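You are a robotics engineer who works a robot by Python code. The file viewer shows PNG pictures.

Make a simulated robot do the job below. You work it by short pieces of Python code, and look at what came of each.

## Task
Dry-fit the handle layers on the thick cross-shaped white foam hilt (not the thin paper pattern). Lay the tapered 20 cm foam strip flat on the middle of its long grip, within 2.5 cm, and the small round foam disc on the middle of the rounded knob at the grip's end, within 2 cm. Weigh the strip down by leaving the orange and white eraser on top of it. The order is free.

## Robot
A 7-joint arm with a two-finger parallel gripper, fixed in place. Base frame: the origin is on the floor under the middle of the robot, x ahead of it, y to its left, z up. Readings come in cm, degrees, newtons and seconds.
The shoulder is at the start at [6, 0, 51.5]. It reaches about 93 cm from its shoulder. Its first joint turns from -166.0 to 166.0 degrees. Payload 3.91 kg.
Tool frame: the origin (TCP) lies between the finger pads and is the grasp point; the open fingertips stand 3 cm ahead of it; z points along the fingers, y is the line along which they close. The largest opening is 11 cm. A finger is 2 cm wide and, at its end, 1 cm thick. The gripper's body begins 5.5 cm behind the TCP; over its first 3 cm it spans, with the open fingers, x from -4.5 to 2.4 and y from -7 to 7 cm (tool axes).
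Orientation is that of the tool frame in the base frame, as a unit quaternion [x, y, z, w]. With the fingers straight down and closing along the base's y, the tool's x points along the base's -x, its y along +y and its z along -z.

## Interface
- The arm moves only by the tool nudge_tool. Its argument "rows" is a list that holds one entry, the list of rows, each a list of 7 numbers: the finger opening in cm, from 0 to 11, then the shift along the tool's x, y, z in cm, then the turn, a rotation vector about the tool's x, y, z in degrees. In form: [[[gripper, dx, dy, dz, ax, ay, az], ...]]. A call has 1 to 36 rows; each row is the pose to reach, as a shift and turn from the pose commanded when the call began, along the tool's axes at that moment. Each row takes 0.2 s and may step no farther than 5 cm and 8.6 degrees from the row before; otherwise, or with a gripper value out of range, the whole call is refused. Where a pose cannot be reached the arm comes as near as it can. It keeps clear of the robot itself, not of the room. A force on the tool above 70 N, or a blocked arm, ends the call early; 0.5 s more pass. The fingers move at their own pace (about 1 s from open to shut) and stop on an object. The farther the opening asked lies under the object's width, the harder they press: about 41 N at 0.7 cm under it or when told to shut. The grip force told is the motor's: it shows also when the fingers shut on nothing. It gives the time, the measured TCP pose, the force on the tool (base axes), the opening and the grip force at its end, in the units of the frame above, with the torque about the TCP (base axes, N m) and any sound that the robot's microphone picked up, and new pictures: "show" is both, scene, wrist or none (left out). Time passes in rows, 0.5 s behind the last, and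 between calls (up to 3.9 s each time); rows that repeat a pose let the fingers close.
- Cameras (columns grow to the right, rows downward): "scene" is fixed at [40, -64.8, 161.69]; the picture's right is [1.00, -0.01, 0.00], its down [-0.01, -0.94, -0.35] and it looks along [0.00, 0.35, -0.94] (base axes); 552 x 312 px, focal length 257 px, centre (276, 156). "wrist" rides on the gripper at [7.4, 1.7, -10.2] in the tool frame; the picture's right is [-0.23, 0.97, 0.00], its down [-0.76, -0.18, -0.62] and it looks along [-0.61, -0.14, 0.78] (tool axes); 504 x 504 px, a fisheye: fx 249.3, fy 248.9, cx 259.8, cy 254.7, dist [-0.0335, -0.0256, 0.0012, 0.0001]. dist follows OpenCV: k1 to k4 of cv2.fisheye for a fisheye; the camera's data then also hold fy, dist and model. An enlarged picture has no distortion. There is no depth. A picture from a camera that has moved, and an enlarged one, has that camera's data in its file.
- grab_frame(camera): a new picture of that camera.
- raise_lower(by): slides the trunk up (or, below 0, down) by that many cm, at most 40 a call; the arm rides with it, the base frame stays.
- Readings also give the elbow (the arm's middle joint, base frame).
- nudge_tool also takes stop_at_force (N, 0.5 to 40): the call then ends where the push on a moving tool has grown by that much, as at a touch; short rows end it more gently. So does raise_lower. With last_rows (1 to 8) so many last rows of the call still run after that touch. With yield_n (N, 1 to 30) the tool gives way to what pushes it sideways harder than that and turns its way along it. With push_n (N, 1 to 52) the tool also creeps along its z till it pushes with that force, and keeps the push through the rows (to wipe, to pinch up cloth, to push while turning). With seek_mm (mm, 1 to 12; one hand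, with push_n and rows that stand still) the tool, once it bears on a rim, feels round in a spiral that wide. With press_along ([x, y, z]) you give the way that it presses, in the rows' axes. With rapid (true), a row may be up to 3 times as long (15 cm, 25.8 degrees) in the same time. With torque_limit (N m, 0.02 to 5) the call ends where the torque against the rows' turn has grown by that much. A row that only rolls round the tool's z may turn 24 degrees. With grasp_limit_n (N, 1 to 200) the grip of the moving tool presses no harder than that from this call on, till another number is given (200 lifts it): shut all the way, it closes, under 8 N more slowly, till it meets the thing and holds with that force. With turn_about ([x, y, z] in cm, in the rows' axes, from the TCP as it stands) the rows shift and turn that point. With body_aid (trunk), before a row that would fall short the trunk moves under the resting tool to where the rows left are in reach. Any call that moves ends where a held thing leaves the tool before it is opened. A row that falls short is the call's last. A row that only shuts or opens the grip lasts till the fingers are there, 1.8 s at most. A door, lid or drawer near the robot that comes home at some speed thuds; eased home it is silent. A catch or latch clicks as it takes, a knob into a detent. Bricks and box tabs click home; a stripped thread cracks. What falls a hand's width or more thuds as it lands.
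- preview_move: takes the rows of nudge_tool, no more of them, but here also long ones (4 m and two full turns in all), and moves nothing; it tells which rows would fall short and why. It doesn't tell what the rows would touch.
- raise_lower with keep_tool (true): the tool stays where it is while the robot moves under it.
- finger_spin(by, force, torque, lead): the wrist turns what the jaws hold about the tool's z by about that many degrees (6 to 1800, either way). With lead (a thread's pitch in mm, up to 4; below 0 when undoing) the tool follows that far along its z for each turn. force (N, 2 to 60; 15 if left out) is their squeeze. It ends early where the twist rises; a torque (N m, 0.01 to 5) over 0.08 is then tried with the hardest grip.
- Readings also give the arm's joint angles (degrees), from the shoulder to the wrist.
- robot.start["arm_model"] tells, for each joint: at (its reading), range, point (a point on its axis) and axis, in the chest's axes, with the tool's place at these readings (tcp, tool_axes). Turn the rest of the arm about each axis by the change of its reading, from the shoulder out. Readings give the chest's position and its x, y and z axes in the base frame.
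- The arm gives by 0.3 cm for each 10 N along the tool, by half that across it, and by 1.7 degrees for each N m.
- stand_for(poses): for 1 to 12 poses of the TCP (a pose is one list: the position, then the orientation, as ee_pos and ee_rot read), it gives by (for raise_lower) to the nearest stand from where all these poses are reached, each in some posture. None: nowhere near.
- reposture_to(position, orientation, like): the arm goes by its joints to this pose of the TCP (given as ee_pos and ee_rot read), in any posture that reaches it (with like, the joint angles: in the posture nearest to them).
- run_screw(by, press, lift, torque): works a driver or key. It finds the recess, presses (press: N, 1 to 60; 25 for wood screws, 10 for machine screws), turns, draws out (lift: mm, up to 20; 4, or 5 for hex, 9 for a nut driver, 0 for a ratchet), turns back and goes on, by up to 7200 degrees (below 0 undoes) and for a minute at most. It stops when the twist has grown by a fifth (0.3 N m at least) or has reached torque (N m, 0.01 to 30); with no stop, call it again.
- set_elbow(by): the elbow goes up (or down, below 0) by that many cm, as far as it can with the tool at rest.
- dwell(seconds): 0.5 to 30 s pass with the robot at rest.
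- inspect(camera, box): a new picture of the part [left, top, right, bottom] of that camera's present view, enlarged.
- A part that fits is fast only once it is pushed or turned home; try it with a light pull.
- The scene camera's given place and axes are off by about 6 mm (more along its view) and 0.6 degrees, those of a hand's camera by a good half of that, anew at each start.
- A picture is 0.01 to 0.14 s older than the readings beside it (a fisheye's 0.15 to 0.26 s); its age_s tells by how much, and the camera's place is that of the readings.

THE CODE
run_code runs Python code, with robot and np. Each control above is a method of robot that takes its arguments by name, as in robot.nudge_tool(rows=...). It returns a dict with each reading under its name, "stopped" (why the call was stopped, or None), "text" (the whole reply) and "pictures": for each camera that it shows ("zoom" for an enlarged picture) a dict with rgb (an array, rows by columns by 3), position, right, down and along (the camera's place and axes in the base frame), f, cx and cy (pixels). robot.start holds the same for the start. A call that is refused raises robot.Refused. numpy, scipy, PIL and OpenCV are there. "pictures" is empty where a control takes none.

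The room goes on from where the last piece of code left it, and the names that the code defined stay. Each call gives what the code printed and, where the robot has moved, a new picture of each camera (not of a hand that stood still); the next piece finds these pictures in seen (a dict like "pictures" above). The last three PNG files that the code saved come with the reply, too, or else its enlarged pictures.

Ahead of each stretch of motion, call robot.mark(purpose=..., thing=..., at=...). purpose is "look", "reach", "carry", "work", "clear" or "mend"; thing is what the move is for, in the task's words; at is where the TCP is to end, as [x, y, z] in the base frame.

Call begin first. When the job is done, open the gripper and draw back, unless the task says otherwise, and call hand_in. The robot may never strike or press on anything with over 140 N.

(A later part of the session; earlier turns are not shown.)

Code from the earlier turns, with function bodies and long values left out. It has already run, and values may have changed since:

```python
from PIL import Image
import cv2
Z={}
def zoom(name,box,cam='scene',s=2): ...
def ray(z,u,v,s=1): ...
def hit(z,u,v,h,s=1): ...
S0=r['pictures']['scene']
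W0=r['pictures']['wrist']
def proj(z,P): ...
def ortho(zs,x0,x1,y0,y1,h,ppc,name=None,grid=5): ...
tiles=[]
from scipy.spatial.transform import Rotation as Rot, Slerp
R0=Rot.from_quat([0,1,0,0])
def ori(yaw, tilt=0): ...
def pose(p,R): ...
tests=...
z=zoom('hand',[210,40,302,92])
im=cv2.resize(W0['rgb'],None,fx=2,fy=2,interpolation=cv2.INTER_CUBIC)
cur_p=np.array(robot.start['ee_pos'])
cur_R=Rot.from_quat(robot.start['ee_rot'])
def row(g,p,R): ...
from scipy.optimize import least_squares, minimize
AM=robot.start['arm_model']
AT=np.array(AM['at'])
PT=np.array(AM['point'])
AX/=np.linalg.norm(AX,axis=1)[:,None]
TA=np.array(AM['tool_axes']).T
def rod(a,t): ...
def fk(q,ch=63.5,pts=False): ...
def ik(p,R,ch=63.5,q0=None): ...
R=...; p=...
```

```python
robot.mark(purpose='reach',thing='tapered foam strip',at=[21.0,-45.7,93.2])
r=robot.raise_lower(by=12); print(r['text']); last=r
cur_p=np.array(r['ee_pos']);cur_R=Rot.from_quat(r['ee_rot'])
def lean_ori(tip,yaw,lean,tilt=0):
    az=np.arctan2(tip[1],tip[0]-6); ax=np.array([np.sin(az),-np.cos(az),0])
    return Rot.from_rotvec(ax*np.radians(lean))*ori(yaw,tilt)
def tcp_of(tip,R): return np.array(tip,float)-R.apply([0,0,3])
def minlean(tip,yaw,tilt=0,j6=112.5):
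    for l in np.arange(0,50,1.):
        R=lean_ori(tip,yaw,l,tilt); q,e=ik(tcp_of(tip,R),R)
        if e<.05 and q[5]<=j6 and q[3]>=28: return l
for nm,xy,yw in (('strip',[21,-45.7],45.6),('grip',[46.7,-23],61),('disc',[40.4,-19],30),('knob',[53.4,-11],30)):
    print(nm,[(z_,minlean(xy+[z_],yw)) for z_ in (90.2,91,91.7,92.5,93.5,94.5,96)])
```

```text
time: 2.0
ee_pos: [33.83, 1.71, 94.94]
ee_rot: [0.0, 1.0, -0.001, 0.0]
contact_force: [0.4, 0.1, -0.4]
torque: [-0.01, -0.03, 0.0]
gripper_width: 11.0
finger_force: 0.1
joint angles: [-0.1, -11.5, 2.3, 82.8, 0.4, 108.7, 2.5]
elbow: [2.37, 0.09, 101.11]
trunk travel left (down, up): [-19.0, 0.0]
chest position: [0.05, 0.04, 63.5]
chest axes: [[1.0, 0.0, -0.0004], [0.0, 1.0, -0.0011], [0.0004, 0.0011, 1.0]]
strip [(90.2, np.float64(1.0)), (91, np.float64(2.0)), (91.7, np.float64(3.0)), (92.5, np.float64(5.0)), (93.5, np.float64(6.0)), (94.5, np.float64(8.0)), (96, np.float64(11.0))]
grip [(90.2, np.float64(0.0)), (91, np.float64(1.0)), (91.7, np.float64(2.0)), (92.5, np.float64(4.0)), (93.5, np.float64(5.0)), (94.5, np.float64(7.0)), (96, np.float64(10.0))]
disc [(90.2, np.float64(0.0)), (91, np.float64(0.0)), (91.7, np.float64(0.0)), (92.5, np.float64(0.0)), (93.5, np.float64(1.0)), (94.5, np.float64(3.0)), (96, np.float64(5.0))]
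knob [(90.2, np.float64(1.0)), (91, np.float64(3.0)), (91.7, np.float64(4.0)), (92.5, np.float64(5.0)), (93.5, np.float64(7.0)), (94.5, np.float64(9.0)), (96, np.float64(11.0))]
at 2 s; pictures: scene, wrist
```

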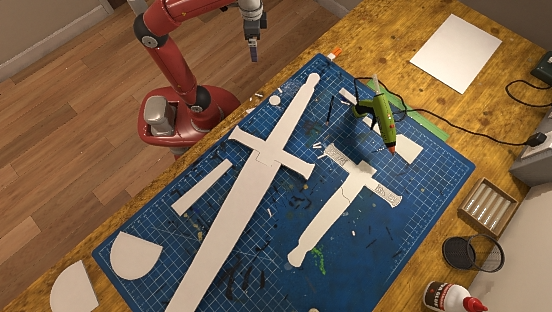

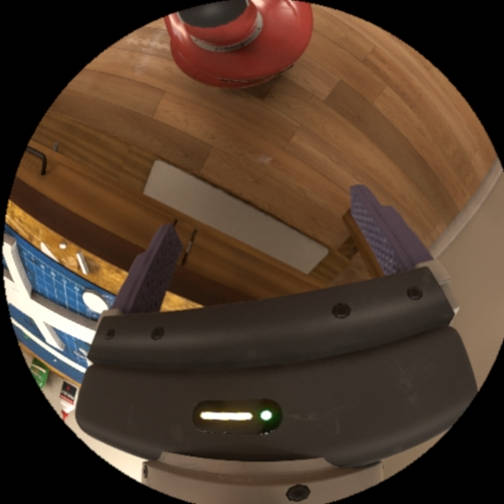

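```python
def tri(rays):
    A=np.zeros((3,3));b=np.zeros(3)
    for o,d in rays:
        M=np.eye(3)-np.outer(d,d);A+=M;b+=M@o
    p=np.linalg.solve(A,b); return p,[round(float(np.linalg.norm(np.cross(p-o,d))),2) for o,d in rays]
W1=seen['wrist']
print(tri([ray(W1,95,300),ray(Z['grip'],394,220,2)]))
from scipy.interpolate import PchipInterpolator
def cur_tip(): return cur_p+cur_R.apply([0,0,3])
cur_g=11
def plan(wps,n,ease=True):
    # wps: list of (tip, R, grip); smooth path from the present commanded pose
    T=np.array([cur_tip()]+[w[0] for w in wps],float); Rs=[cur_R]+[w[1] for w in wps]; G=[cur_g]+[w[2] for w in wps]
    V=np.array([(R*cur_R.inv()).as_rotvec() for R in Rs])
    d=np.r_[0,np.cumsum(np.linalg.norm(np.diff(T,axis=0),axis=1)+np.linalg.norm(np.diff(V,axis=0),axis=1)*10+1e-6)]; d/=d[-1]
    u=np.arange(1,n+1)/n
    if ease: u=0.35*u+0.65*(3*u**2-2*u**3)
    t=PchipInterpolator(d,T)(u); v=PchipInterpolator(d,V)(u); g=np.interp(u,d,G)
    out=[]
    for a,b,c in zip(t,v,g):
        R=Rot.from_rotvec(b)*cur_R; out.append((c,tcp_of(a,R),R))
    return out
def check(path,verbose=True):
    q=np.array(last['joint angles'],float)
    for g,p,R in path:
        q,e=ik(p,R,q0=q)
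        if verbose: print(round(g,1),(p+R.apply([0,0,3])).round(1),q.round(0),round(e,2))
    print(robot.preview_move(rows=[[row(*w) for w in path]])['text'])
def go(path,**kw):
    global cur_p,cur_R,cur_g,last
    r=robot.nudge_tool(rows=[[row(*w) for w in path]],**kw); last=r
    print(r['text'])
    mp=np.array(r['ee_pos']);mR=Rot.from_quat(r['ee_rot'])
    cur_g=path[-1][0]
    print('err',(mp-path[-1][1]).round(2),(mR*path[-1][2].inv()).as_rotvec(degrees=True).round(2),'tip',(mp+mR.apply([0,0,3])).round(2))
    if r['stopped'] or np.linalg.norm(mp-path[-1][1])>0.4: cur_p,cur_R=mp,mR
    else: cur_p,cur_R=path[-1][1],path[-1][2]
    return r
np.set_printoptions(suppress=True)
h=[21.0,-45.7,95.5]
path=plan([([32.5,-7,95.3],lean_ori([32.5,-7],8,3),10),([28,-24,96.3],lean_ori([28,-24],25,7),8),(h,lean_ori(h,45.6,12),6)],20)
check(path)
```

```text
(array([ 39.90953209, -18.85729478,  90.75033203]), [0.08, 0.08])
10.9 [33.7  0.7 92.5] [ -2. -12.  -0.  82.  -0. 109.   1.] 0.0
10.7 [33.5 -0.7 93.2] [  1. -12.  -0.  81.  -0. 110.  -3.] 0.0
10.5 [33.3 -2.5 94. ] [  5. -12.   0.  80.  -0. 110.  -9.] 0.0
10.3 [32.9 -4.7 94.8] [  9. -12.   0.  78.  -0. 111. -15.] 0.0
10.0 [32.5 -7.1 95.3] [ 15. -12.   0.  77.  -0. 112. -23.] 0.0
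9.7 [31.9 -9.7 95.6] [ 20. -11.  -0.  76.  -0. 112. -31.] 0.0
9.3 [ 31.2 -12.6  95.8] [ 26. -10.   0.  75.  -0. 111. -40.] 0.0
9.0 [ 30.4 -15.7  96. ] [ 32. -10.   0.  74.  -0. 111. -49.] 0.0
8.6 [ 29.5 -18.8  96.2] [ 38.  -8.  -0.  73.  -0. 110. -58.] 0.0
8.2 [ 28.6 -22.   96.3] [ 44.  -7.  -0.  71.  -0. 109. -67.] 0.0
7.9 [ 27.7 -25.1  96.3] [ 49.  -5.  -0.  69.   0. 109. -75.] 0.0
7.6 [ 26.8 -28.2  96.3] [ 54.  -2.  -0.  67.   0. 108. -83.] 0.0
7.3 [ 25.8 -31.2  96.2] [ 58.   0.  -0.  64.   0. 107. -90.] 0.0
7.1 [ 24.9 -34.1  96.2] [ 61.   3.   0.  61.   1. 107. -96.] 0.0
6.8 [ 24.1 -36.7  96.1] [  64.    6.    0.   57.    0.  107. -101.] 0.0
6.6 [ 23.3 -39.2  96. ] [  66.    9.   -0.   54.    0.  107. -106.] 0.0
6.4 [ 22.5 -41.3  95.8] [  68.   12.   -0.   51.    0.  107. -110.] 0.0
6.2 [ 21.9 -43.2  95.7] [  70.   14.   -0.   47.    0.  107. -113.] 0.0
6.1 [ 21.4 -44.6  95.6] [  71.   16.    0.   45.    0.  107. -116.] 0.0
6.0 [ 21.  -45.7  95.5] [  72.   18.   -0.   42.   -0.  108. -117.] 0.0
every row is in reach
at 2 s; pictures: scene, wrist
```

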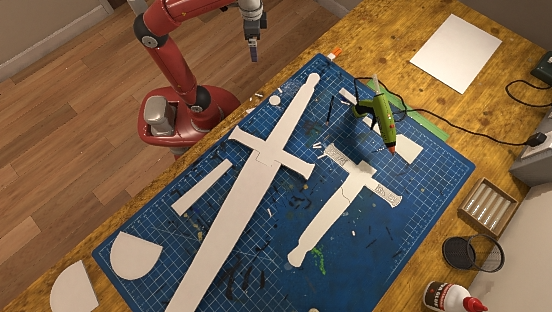

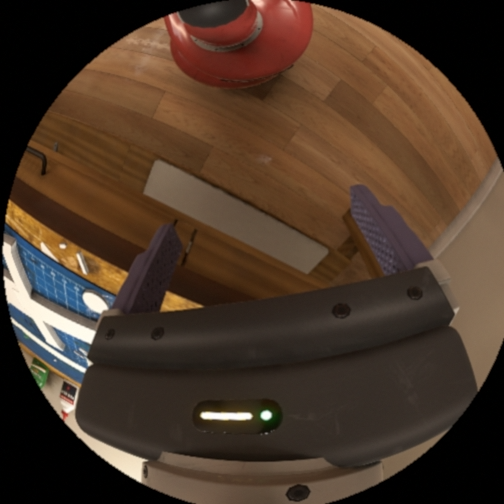

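```python
r=go(path)
def snap(name,x0,x1,y0,y1,h,ppc=30):
    W=robot.grab_frame(camera='wrist')['pictures']['wrist']; Z[name]=W
    ortho([W],x0,x1,y0,y1,h,ppc,name+'.png'); return W
W2=snap('w2',5,35,-60,-30,90.6,33)
def szoom(name,P,w=92):
    u,v=proj(S0,P); return zoom(name,[int(u-w/2),int(v-w*.283),int(u-w/2)+w,int(v-w*.283)+int(round(w*.565))])
szoom('s2',[21,-45,95],120);
```

```text
time: 7.2
ee_pos: [20.81, -45.15, 98.57]
ee_rot: [-0.385, 0.917, -0.102, -0.008]
contact_force: [0.4, -0.2, 0.4]
torque: [0.0, -0.01, 0.0]
gripper_width: 6.13
finger_force: 0.1
joint angles: [48.3, 21.8, -46.8, 41.4, 21.0, 110.3, -127.3]
elbow: [14.85, -14.08, 97.33]
joints allow a turn about the tool's z of: [310.0, -50.0]
trunk travel left (down, up): [-19.0, 0.0]
chest position: [0.02, -0.06, 63.38]
chest axes: [[1.0, 0.0, -0.0005], [0.0, 1.0, 0.0011], [0.0005, -0.0011, 1.0]]
err [ 0.   -0.04  0.14] [ 0.25  0.05 -0.05] tip [ 21.   -45.73  95.63]
s2 {'f': 1177.7, 'cx': 606.4, 'cy': 68.8} (312, 552, 3)
at 7 s; pictures: scene, wrist, w2.png, s2.png
```

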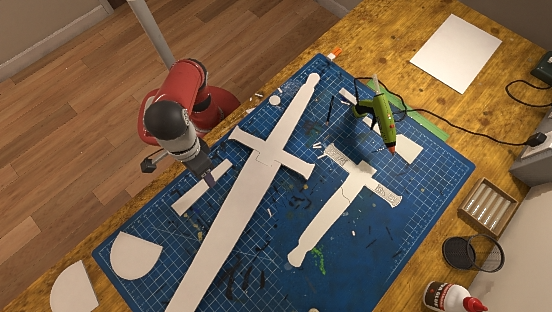

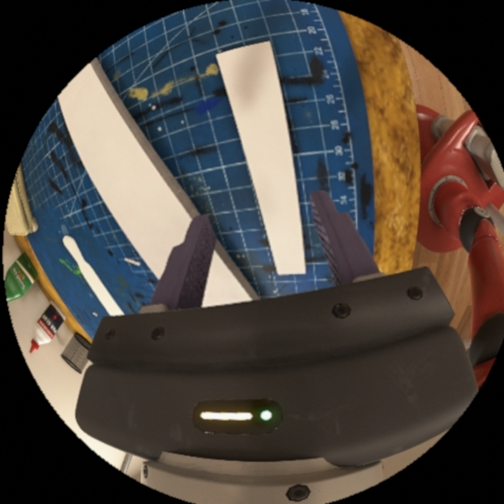

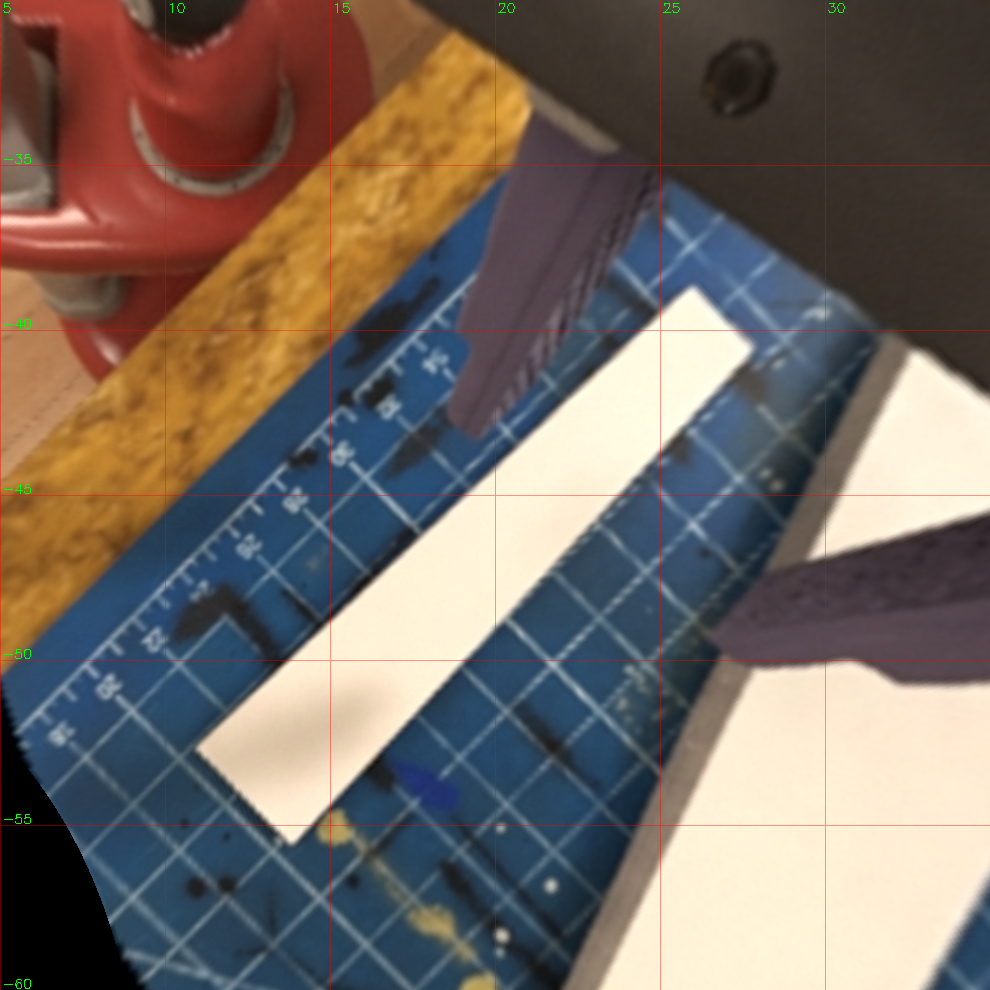

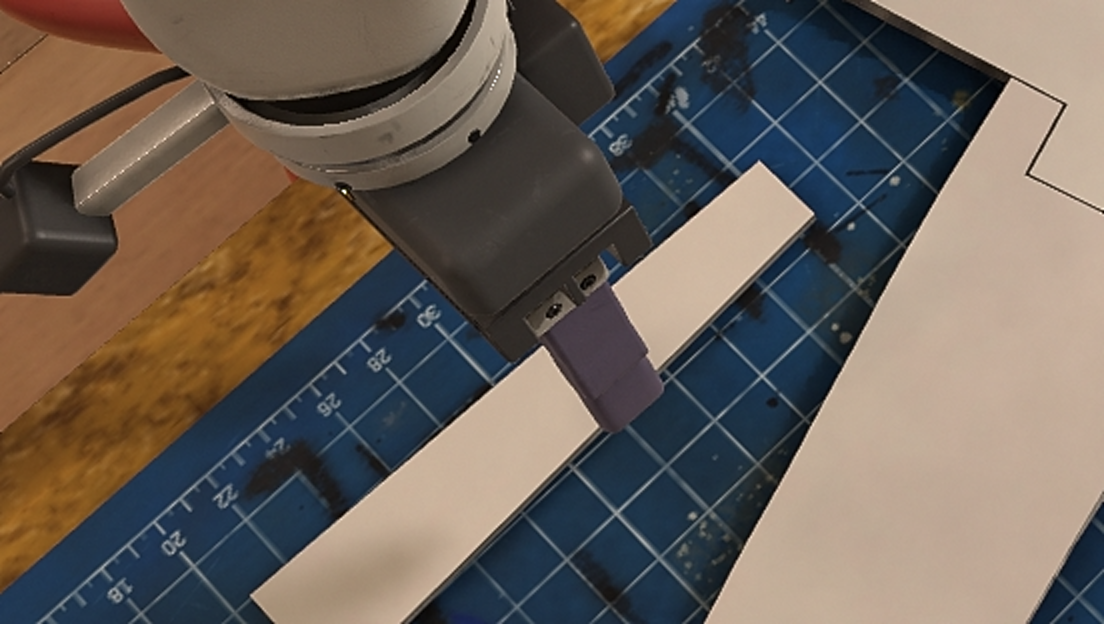

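```python
def gridfit(zs,x0,x1,y0,y1,h):
    ppc=20; im=ortho(zs,x0,x1,y0,y1,h,ppc,None,0).astype(float)
    b=cv2.GaussianBlur(im,(0,0),6); m=(b[...,2]>b[...,0]+12).astype(np.uint8); m=cv2.erode(m,np.ones((9,9)))
    g=im.mean(2); g=np.clip(g-cv2.medianBlur(g.astype(np.uint8),15),0,60)*m
    X,Y=np.meshgrid(np.arange(x0,x1,1/ppc),np.arange(y1,y0,-1/ppc)); s=g>3; X=X[s];Y=Y[s];w=g[s]
    res=[]
    for a0 in (45,135):
        f=lambda v:-abs(np.sum(w*np.exp(2j*np.pi*(X*np.cos(np.radians(v[0]))+Y*np.sin(np.radians(v[0])))/v[1])))/w.sum()
        o=minimize(f,[a0,2.02],method='Nelder-Mead',options=dict(initial_simplex=[[a0,2.02],[a0+1,2.02],[a0,2.05]])); res.append(o.x)
    cz=zs[-1]['position'][2]
    print(np.round(res,3).tolist(),'height',[round(cz-(cz-h)*2/r_[1],2) for r_ in res])
gridfit([W2],8,30,-58,-38,90.4)
gridfit([S0]+tiles,8,30,-58,-38,90.1)
gridfit([S0]+tiles,8,62,-58,-5,90.1)
ortho([W2],5,35,-60,-30,91.0,33,'w2.png');
t=[21.0,-45.4,91.3]
path=plan([(t,lean_ori(t,45.3,2),5.2)],8)
check(path)
t=[21.0,-45.4,90.5]
path=plan([(t,lean_ori(t,45.3,0),5.2)],8)
check(path,False)
```

```text
[[44.652, 2.029], [135.166, 2.022]] height [np.float64(90.67), np.float64(90.6)]
[[45.322, 2.003], [135.782, 1.993]] height [np.float64(90.2), np.float64(89.84)]
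[[45.538, 2.001], [135.596, 1.998]] height [np.float64(90.13), np.float64(90.03)]
5.9 [ 21.  -45.7  95.2] [  72.   18.   -0.   43.   -0.  108. -117.] 0.0
5.8 [ 21.  -45.6  94.7] [  72.   18.    0.   43.   -0.  109. -117.] 0.0
5.7 [ 21.  -45.6  94.1] [  72.   19.    0.   43.   -0.  109. -117.] 0.0
5.6 [ 21.  -45.6  93.4] [  72.   19.   -0.   44.   -0.  110. -117.] 0.0
5.5 [ 21.  -45.5  92.7] [  72.   20.    0.   44.   -0.  111. -117.] 0.0
5.4 [ 21.  -45.5  92.1] [  72.   20.   -0.   44.   -0.  111. -117.] 0.0
5.3 [ 21.  -45.4  91.6] [  72.   21.   -0.   45.   -0.  112. -117.] 0.0
5.2 [ 21.  -45.4  91.3] [  72.   21.   -0.   45.   -0.  112. -117.] 0.0
every row is in reach
every row is in reach
at 7 s; pictures: scene, wrist, w2.png
```

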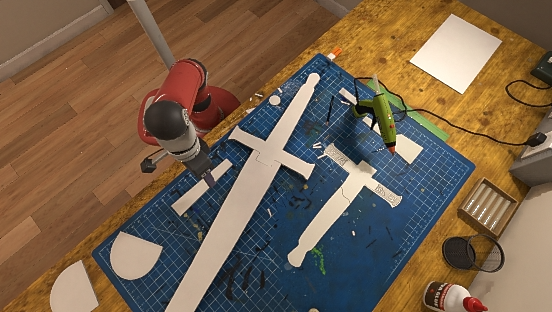

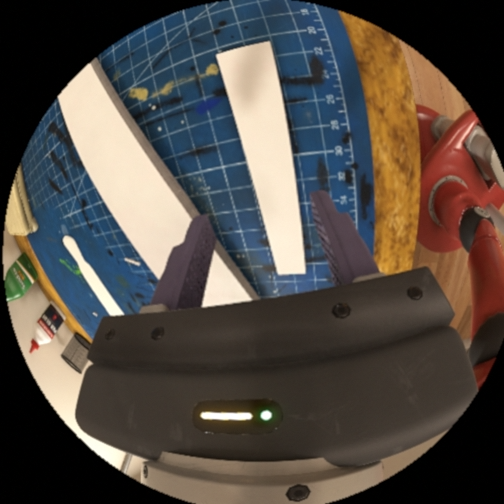

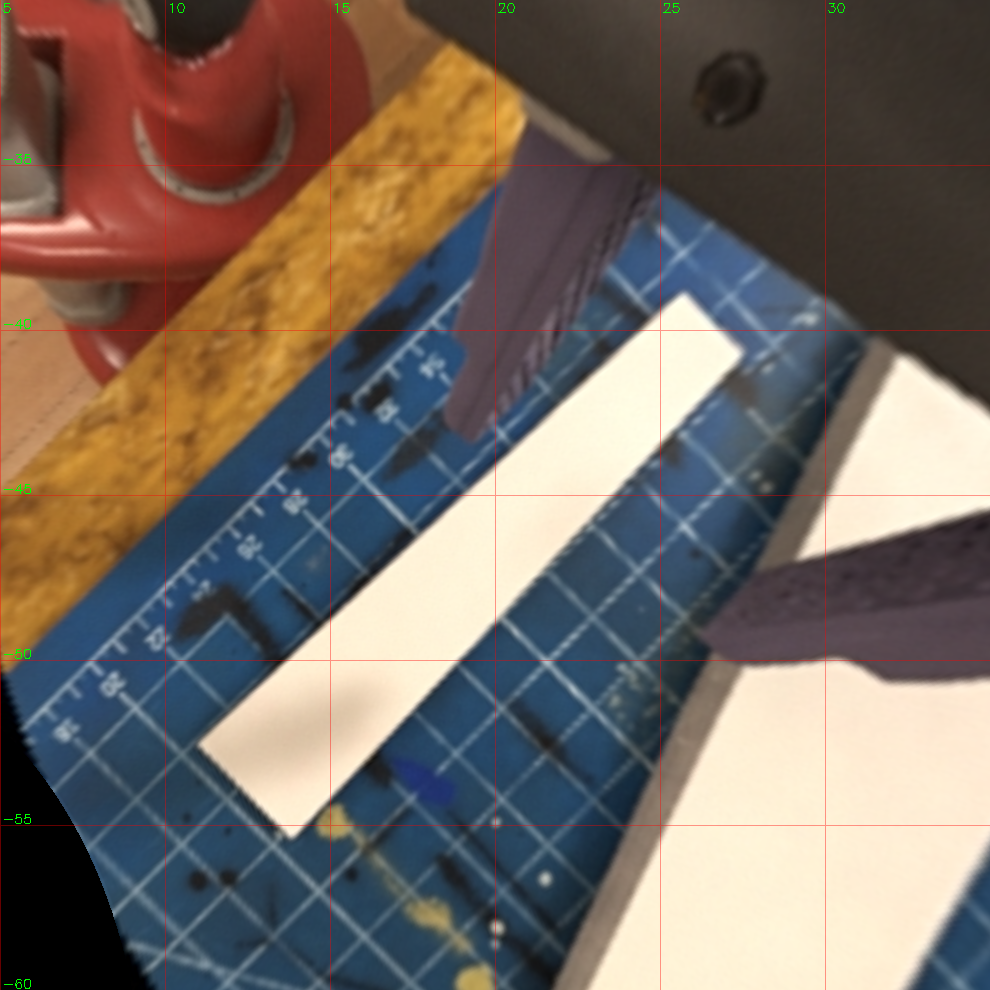

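```python
Rg=ori(45.2,-2)
xy=[20.95,-45.42]
path=plan([(xy+[91.1],lean_ori(xy,45.2,0.7,-2),5.0)],9)
path+=[(5.0,tcp_of(xy+[z_],Rg),Rg) for z_ in np.arange(90.98,89.8,-0.1)]
check(path,False)
r=go(path,stop_at_force=2.5)
szoom('s2',[21,-45,92],92);
W3=snap('w3',5,35,-60,-30,90.9,33)
```

```text
every row is in reach
time: 11.8
ee_pos: [20.96, -45.41, 93.45]
ee_rot: [-0.386, 0.923, -0.005, -0.015]
contact_force: [0.4, 1.4, 0.1]
torque: [0.01, 0.0, -0.01]
gripper_width: 4.91
finger_force: 0.1
joint angles: [47.9, 25.0, -45.8, 46.1, 17.8, 113.4, -128.5]
elbow: [16.09, -15.53, 96.38]
joints allow a turn about the tool's z of: [300.0, -50.0]
trunk travel left (down, up): [-19.0, 0.0]
chest position: [0.03, -0.08, 63.37]
chest axes: [[1.0, 0.0, -0.0007], [0.0, 1.0, 0.0014], [0.0007, -0.0014, 1.0]]
stopped in row 20: the force on the tool changed by as much as was asked; the commanded pose now lies on the row's line, as far along as the tool got
err [-0.06 -0.06  0.57] [ 0.23 -0.04  0.19] tip [ 20.89 -45.47  90.45]
s2 {'f': 1540.0, 'cx': 690.0, 'cy': 24.0} (312, 552, 3)
at 12 s; pictures: scene, wrist, s2.png, w3.png
```

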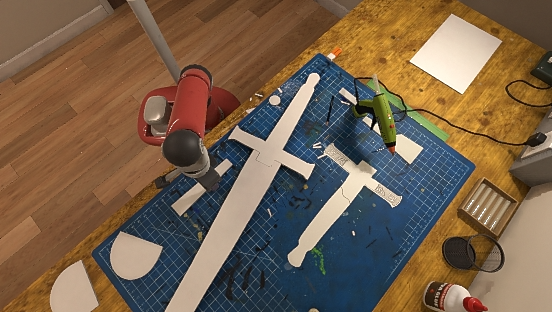

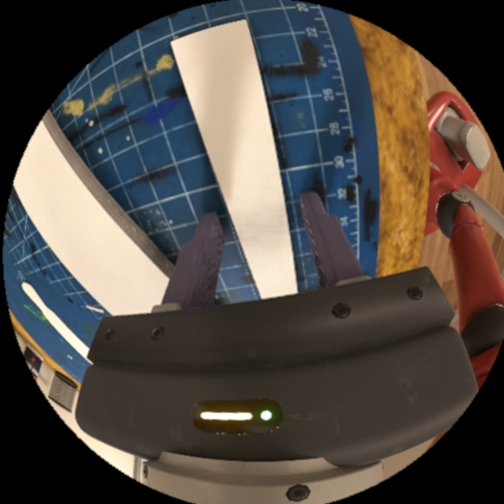

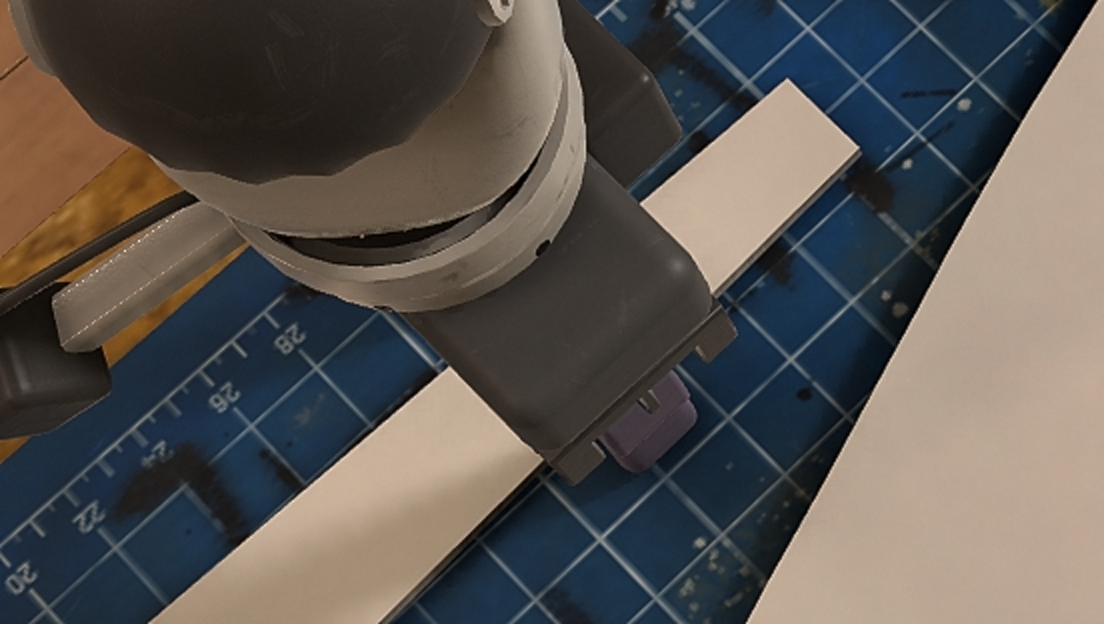

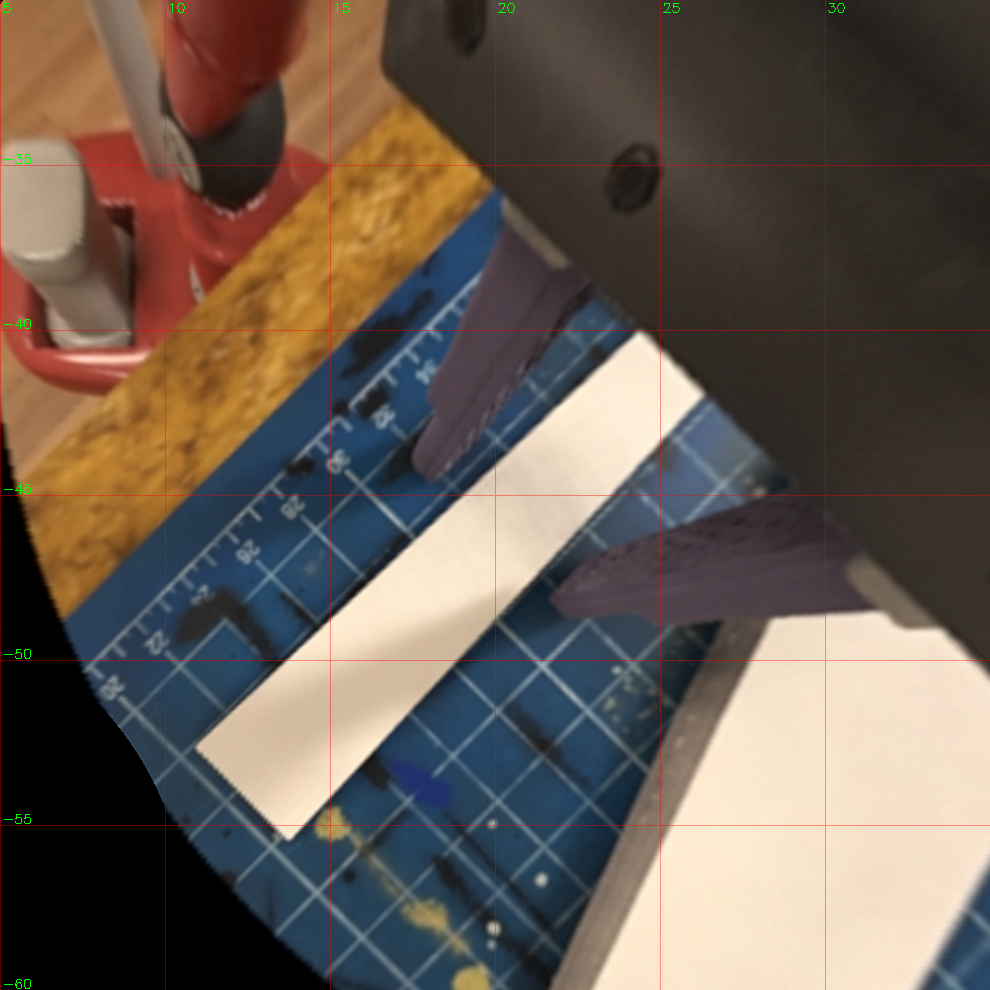

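```python
r=go([(0,cur_p,cur_R)],grasp_limit_n=10)
zoom('wz',[190,150,340,300],'wrist');
```

```text
time: 13.6
ee_pos: [21.0, -45.4, 93.48]
ee_rot: [-0.385, 0.923, -0.007, -0.017]
contact_force: [-0.5, 0.1, 2.2]
mean force: [-0.09, -0.02, 0.48]
torque: [-0.06, -0.05, -0.01]
gripper_width: 3.15
finger_force: 10.1
joint angles: [47.7, 25.0, -45.8, 46.2, 17.6, 113.3, -128.4]
elbow: [16.08, -15.34, 96.2]
joints allow a turn about the tool's z of: [300.0, -50.0]
trunk travel left (down, up): [-19.0, 0.0]
chest position: [0.03, -0.07, 63.38]
chest axes: [[1.0, 0.0, -0.0006], [0.0, 1.0, 0.0012], [0.0006, -0.0012, 1.0]]
err [0.04 0.01 0.03] [-0.3   0.12 -0.1 ] tip [ 20.92 -45.48  90.48]
wz {'f': 751.1, 'cx': 233.0, 'cy': 356.9} (504, 504, 3)
at 14 s; pictures: scene, wrist, wz.png
```

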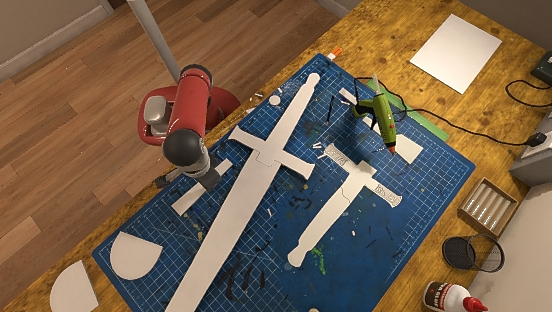

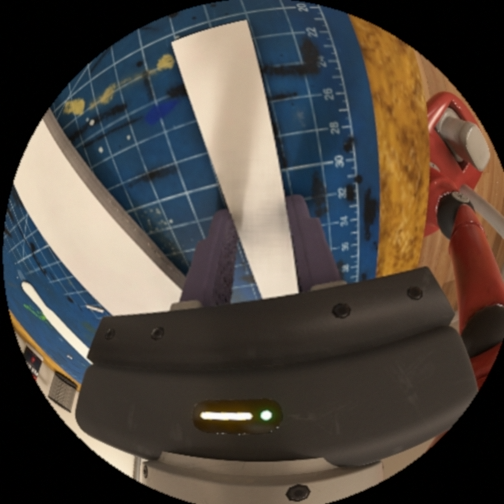

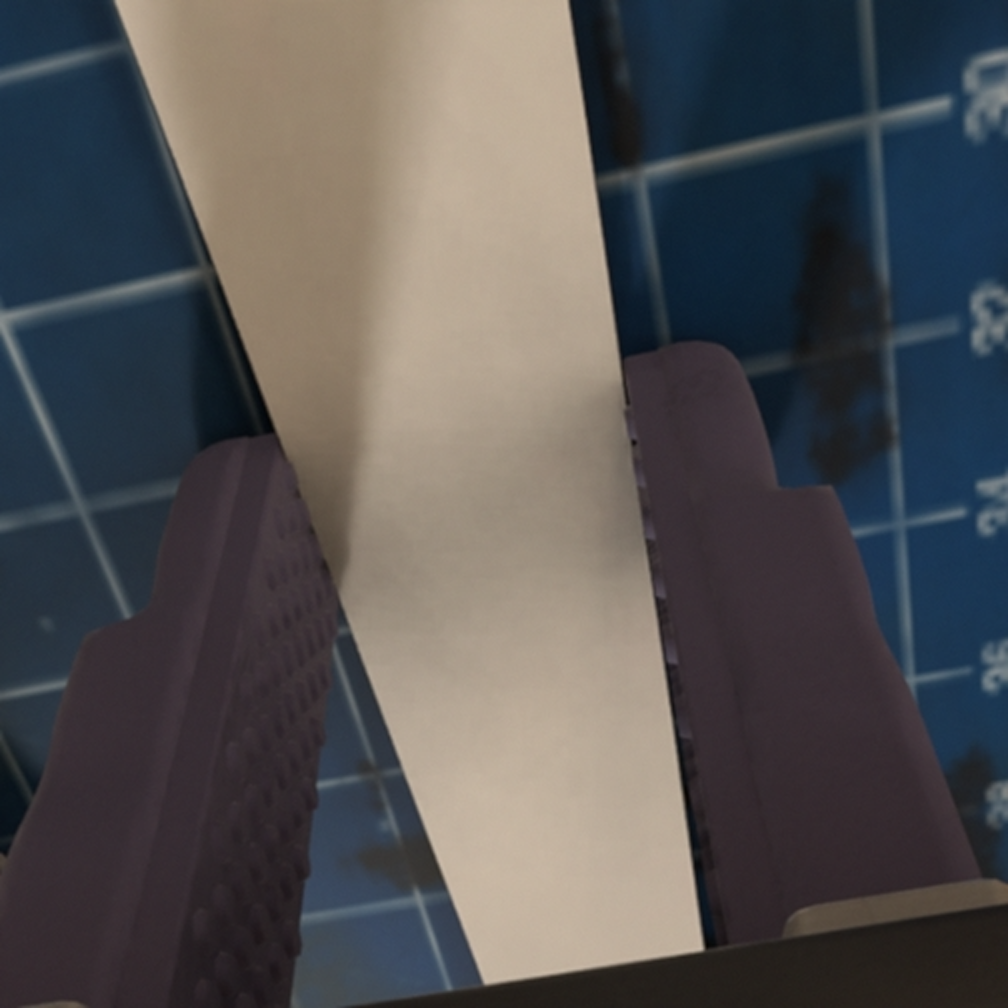

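```python
Wg=seen['wrist']; Pg=np.array(last['ee_pos']); Rgr=Rot.from_quat(last['ee_rot'])
robot.mark(purpose='carry',thing='tapered foam strip',at=[46.7,-22.8,95.0])
t1=[21.0,-45.35,92.8]; t2=[22.4,-44.1,95.0]
path=plan([(t1,lean_ori(t1,45.3,5,-2),0),(t2,lean_ori(t2,46,10,-1),0)],8)
check(path,False)
r=go(path)
szoom('s2',[21,-45,94],130);
```

```text
every row is in reach
time: 15.6
ee_pos: [22.15, -43.66, 97.89]
ee_rot: [-0.386, 0.918, -0.091, -0.013]
contact_force: [1.5, -0.2, 0.4]
torque: [-0.03, 0.01, 0.01]
gripper_width: 3.15
finger_force: 10.3
joint angles: [43.5, 19.5, -45.6, 45.7, 16.7, 108.8, -124.8]
elbow: [14.99, -12.31, 97.6]
joints allow a turn about the tool's z of: [310.0, -50.0]
trunk travel left (down, up): [-19.0, 0.0]
chest position: [0.03, -0.05, 63.38]
chest axes: [[1.0, 0.0, -0.0006], [0.0, 1.0, 0.0009], [0.0006, -0.0009, 1.0]]
err [-0.1  -0.09 -0.06] [-0.1   0.06 -0.32] tip [ 22.29 -44.19  94.94]
s2 {'f': 1089.9, 'cx': 577.5, 'cy': 73.2} (312, 552, 3)
at 16 s; pictures: scene, wrist, s2.png
```

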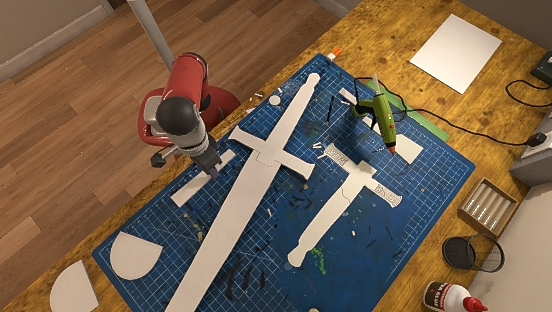

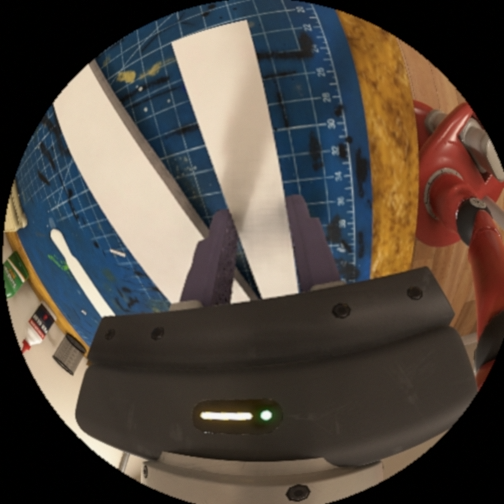

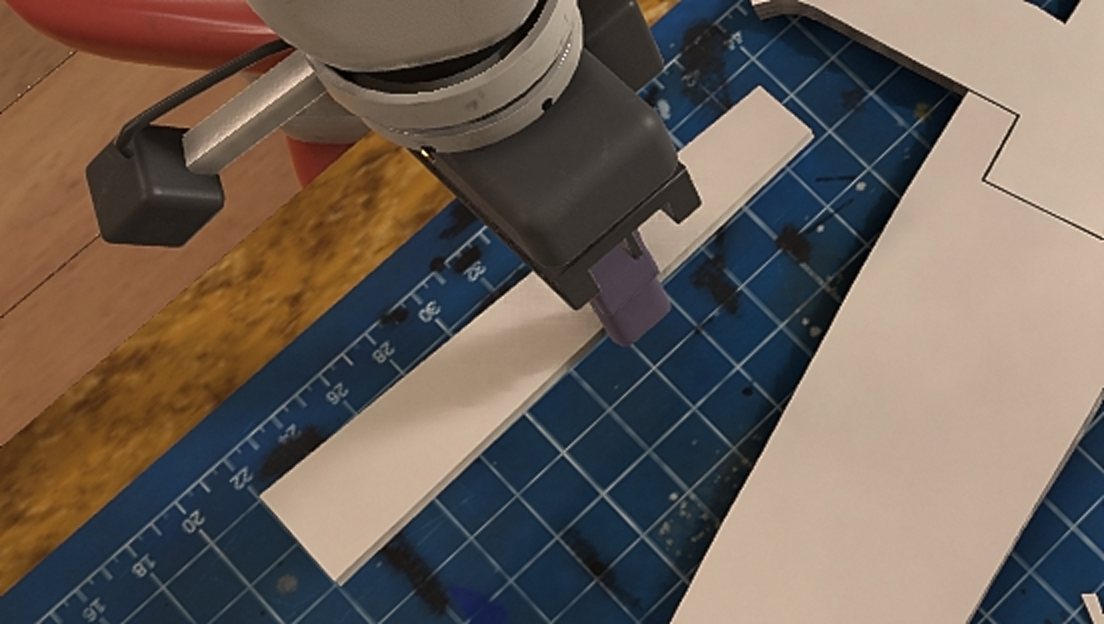

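```python
def orthoR(zs,c,ang,L,Wd,h,ppc,name=None):
    # picture with s along ang (to the right), t to the left of it (up)
    e=np.array([np.cos(np.radians(ang)),np.sin(np.radians(ang))]); n=np.array([-e[1],e[0]])
    S,T=np.meshgrid(np.arange(-L,L,1/ppc),np.arange(Wd,-Wd,-1/ppc))
    P=np.stack([c[0]+S*e[0]+T*n[0],c[1]+S*e[1]+T*n[1],np.full_like(S,h)],-1)
    out=np.zeros(S.shape+(3,),np.uint8)
    for z in zs:
        uv=proj(z,P).astype(np.float32); H,W=z['rgb'].shape[:2]
        m=(uv[...,0]>=0)&(uv[...,0]<=W-1)&(uv[...,1]>=0)&(uv[...,1]<=H-1)
        im=cv2.remap(z['rgb'],uv[...,0],uv[...,1],cv2.INTER_CUBIC); out[m]=im[m]
    ov=out.copy()
    for s in range(-int(L)//2*2,int(L)+1,2):
        x=int(round((s+L)*ppc)); cv2.line(ov,(x,0),(x,out.shape[0]),(255,0,0) if s else (0,160,0),1)
    for t in range(-int(Wd)//2*2,int(Wd)+1,2):
        y=int(round((Wd-t)*ppc)); cv2.line(ov,(0,y),(out.shape[1],y),(255,0,0) if t else (0,160,0),1)
    out=cv2.addWeighted(out,.6,ov,.4,0)
    for s in range(-int(L)//2*2,int(L)+1,2): cv2.putText(out,str(s),(int((s+L)*ppc)+2,12),0,.45,(0,255,0),1)
    if name: Image.fromarray(out).save(name)
    return out
orthoR([S0]+tiles,[45.55,-24.35],61,20,7,91.6,30,'g.png');
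```

```text
at 16 s; pictures: g.png
```

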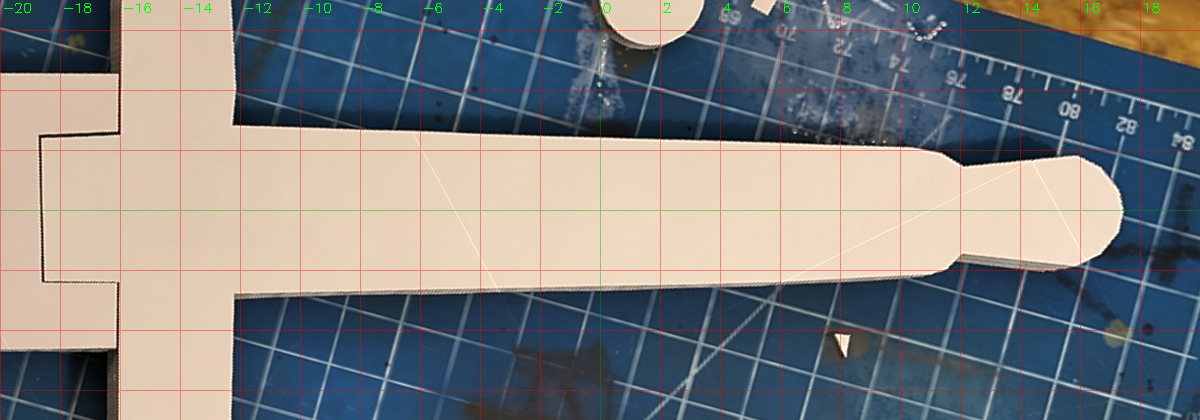

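```python
t1=[34.5,-33.8,95.6]; t2=[46.45,-23.0,94.0]
path=plan([(t1,lean_ori(t1,54,10,-1),0),(t2,lean_ori(t2,60.6,8,-2),0)],16)
check(path,False)
r=go(path)
W4=robot.grab_frame(camera='wrist')['pictures']['wrist']
gridfit([W4],32,60,-38,-12,90.4)
orthoR([W4],[45.55,-24.35],61,20,7,91.9,30,'g.png');
szoom('s2',[45.5,-24,93],160);
```

```text
every row is in reach
time: 19.9
ee_pos: [46.33, -22.95, 96.76]
ee_rot: [-0.499, 0.864, -0.068, 0.019]
contact_force: [0.0, -0.1, 1.1]
torque: [0.02, -0.01, 0.0]
gripper_width: 3.15
finger_force: 10.0
joint angles: [9.9, 17.7, -31.8, 47.4, 9.2, 108.9, -96.2]
elbow: [20.01, -4.42, 98.02]
joints allow a turn about the tool's z of: [280.0, -80.0]
trunk travel left (down, up): [-19.0, 0.0]
chest position: [0.15, -0.02, 63.53]
chest axes: [[1.0, 0.0, -0.0017], [0.0, 1.0, 0.0], [0.0017, 0.0, 1.0]]
err [ 0.19 -0.25 -0.21] [ 0.08  0.14 -0.45] tip [ 46.63 -23.25  93.79]
[[44.924, 2.019], [135.054, 2.014]] height [np.float64(90.56), np.float64(90.52)]
s2 {'f': 885.5, 'cx': 220.8, 'cy': 314.7} (312, 552, 3)
at 20 s; pictures: scene, wrist, g.png, s2.png
```

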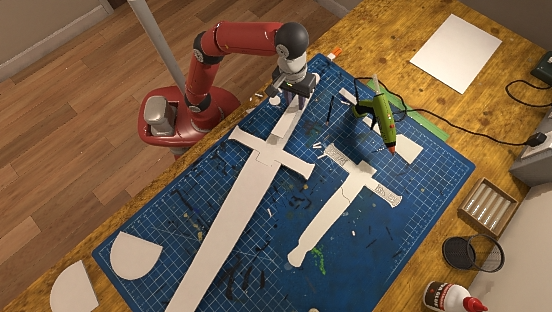

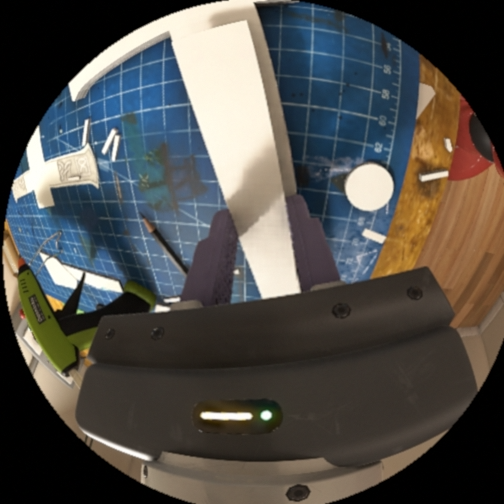

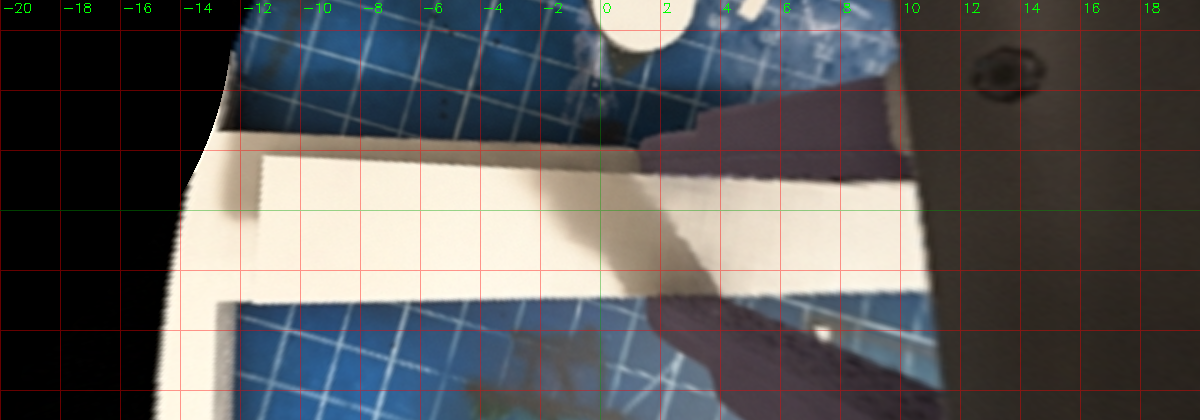

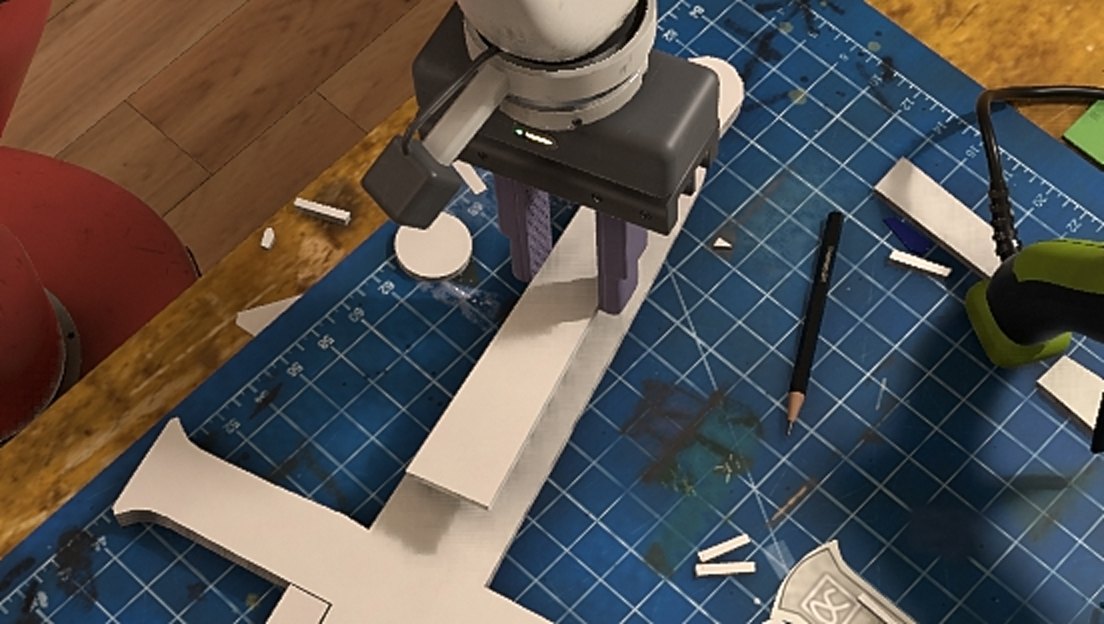

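```python
xy=[46.42,-23.0]
Rp=lean_ori(xy,60.9,2,-2)
path=plan([(xy+[92.7],lean_ori(xy,60.9,3.5,-2),0)],5)
for z_,l in zip(np.arange(92.6,91.25,-0.1),np.interp(np.arange(14),[0,5,13],[3.2,2,1])):
    R=lean_ori(xy,60.9,l,-2); path.append((0,tcp_of(xy+[z_],R),R))
check(path,True)
if 'every row' in robot.preview_move(rows=[[row(*w) for w in path]])['text']:
    r=go(path,stop_at_force=2.5)
    W5=robot.grab_frame(camera='wrist')['pictures']['wrist']
    orthoR([W5],[45.55,-24.35],61,20,7,92.1,30,'g.png');
    szoom('s2',[45.5,-24,93],130);
    zoom('wz',[190,150,340,300],'wrist');
```

```text
0.0 [ 46.4 -23.   93.8] [ 28.  16.   0.  47.  -2. 109. -90.] 0.0
0.0 [ 46.4 -23.   93.5] [ 28.  17.   0.  47.  -2. 110. -90.] 0.0
0.0 [ 46.4 -23.   93.2] [ 28.  17.  -0.  47.  -2. 111. -90.] 0.0
0.0 [ 46.4 -23.   92.9] [ 28.  18.   0.  46.  -2. 111. -90.] 0.0
0.0 [ 46.4 -23.   92.7] [ 28.  18.   0.  46.  -2. 112. -90.] 0.0
0 [ 46.4 -23.   92.6] [ 28.  19.  -0.  46.  -2. 112. -90.] 0.0
0 [ 46.4 -23.   92.5] [ 29.  19.   0.  46.  -2. 112. -90.] 0.0
0 [ 46.4 -23.   92.4] [ 29.  19.  -0.  46.  -2. 112. -90.] 0.0
0 [ 46.4 -23.   92.3] [ 29.  19.  -0.  46.  -2. 112. -90.] 0.0
0 [ 46.4 -23.   92.2] [ 29.  19.   0.  46.  -2. 113. -90.] 0.0
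0 [ 46.4 -23.   92.1] [ 29.  19.  -0.  46.  -2. 113. -90.] 0.0
0 [ 46.4 -23.   92. ] [ 29.  19.   0.  47.  -2. 113. -90.] 0.0
0 [ 46.4 -23.   91.9] [ 29.  19.   0.  47.  -2. 113. -90.] 0.0
0 [ 46.4 -23.   91.8] [ 29.  19.   0.  47.  -2. 112. -90.] 0.0
0 [ 46.4 -23.   91.7] [ 29.  19.   0.  47.  -2. 112. -90.] 0.0
0 [ 46.4 -23.   91.6] [ 29.  19.   0.  47.  -2. 112. -90.] 0.0
0 [ 46.4 -23.   91.5] [ 29.  19.  -0.  48.  -2. 112. -90.] 0.0
0 [ 46.4 -23.   91.4] [ 29.  19.   0.  48.  -2. 112. -90.] 0.0
0 [ 46.4 -23.   91.3] [ 29.  19.   0.  48.  -2. 112. -90.] 0.0
every row is in reach
time: 23.2
ee_pos: [46.42, -23.05, 94.94]
ee_rot: [-0.504, 0.863, -0.025, -0.008]
contact_force: [-0.7, 0.5, 0.4]
torque: [-0.03, -0.03, -0.01]
gripper_width: 3.15
finger_force: 10.6
joint angles: [9.4, 21.0, -35.3, 46.6, 11.3, 112.9, -98.4]
elbow: [21.95, -4.79, 97.17]
joints allow a turn about the tool's z of: [270.0, -80.0]
trunk travel left (down, up): [-19.0, 0.0]
chest position: [0.16, -0.02, 63.52]
chest axes: [[1.0, 0.0, -0.0018], [0.0, 1.0, 0.0], [0.0018, 0.0, 1.0]]
stopped in row 14: the force on the tool changed by as much as was asked; the commanded pose now lies on the row's line, as far along as the tool got
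err [-0.01 -0.17  0.64] [-0.69 -0.77 -0.3 ] tip [ 46.45 -23.2   91.94]
s2 {'f': 1089.9, 'cx': 208.1, 'cy': 353.4} (312, 552, 3)
wz {'f': 751.1, 'cx': 233.0, 'cy': 356.9} (504, 504, 3)
at 23 s; pictures: scene, wrist, g.png, s2.png, wz.png
```

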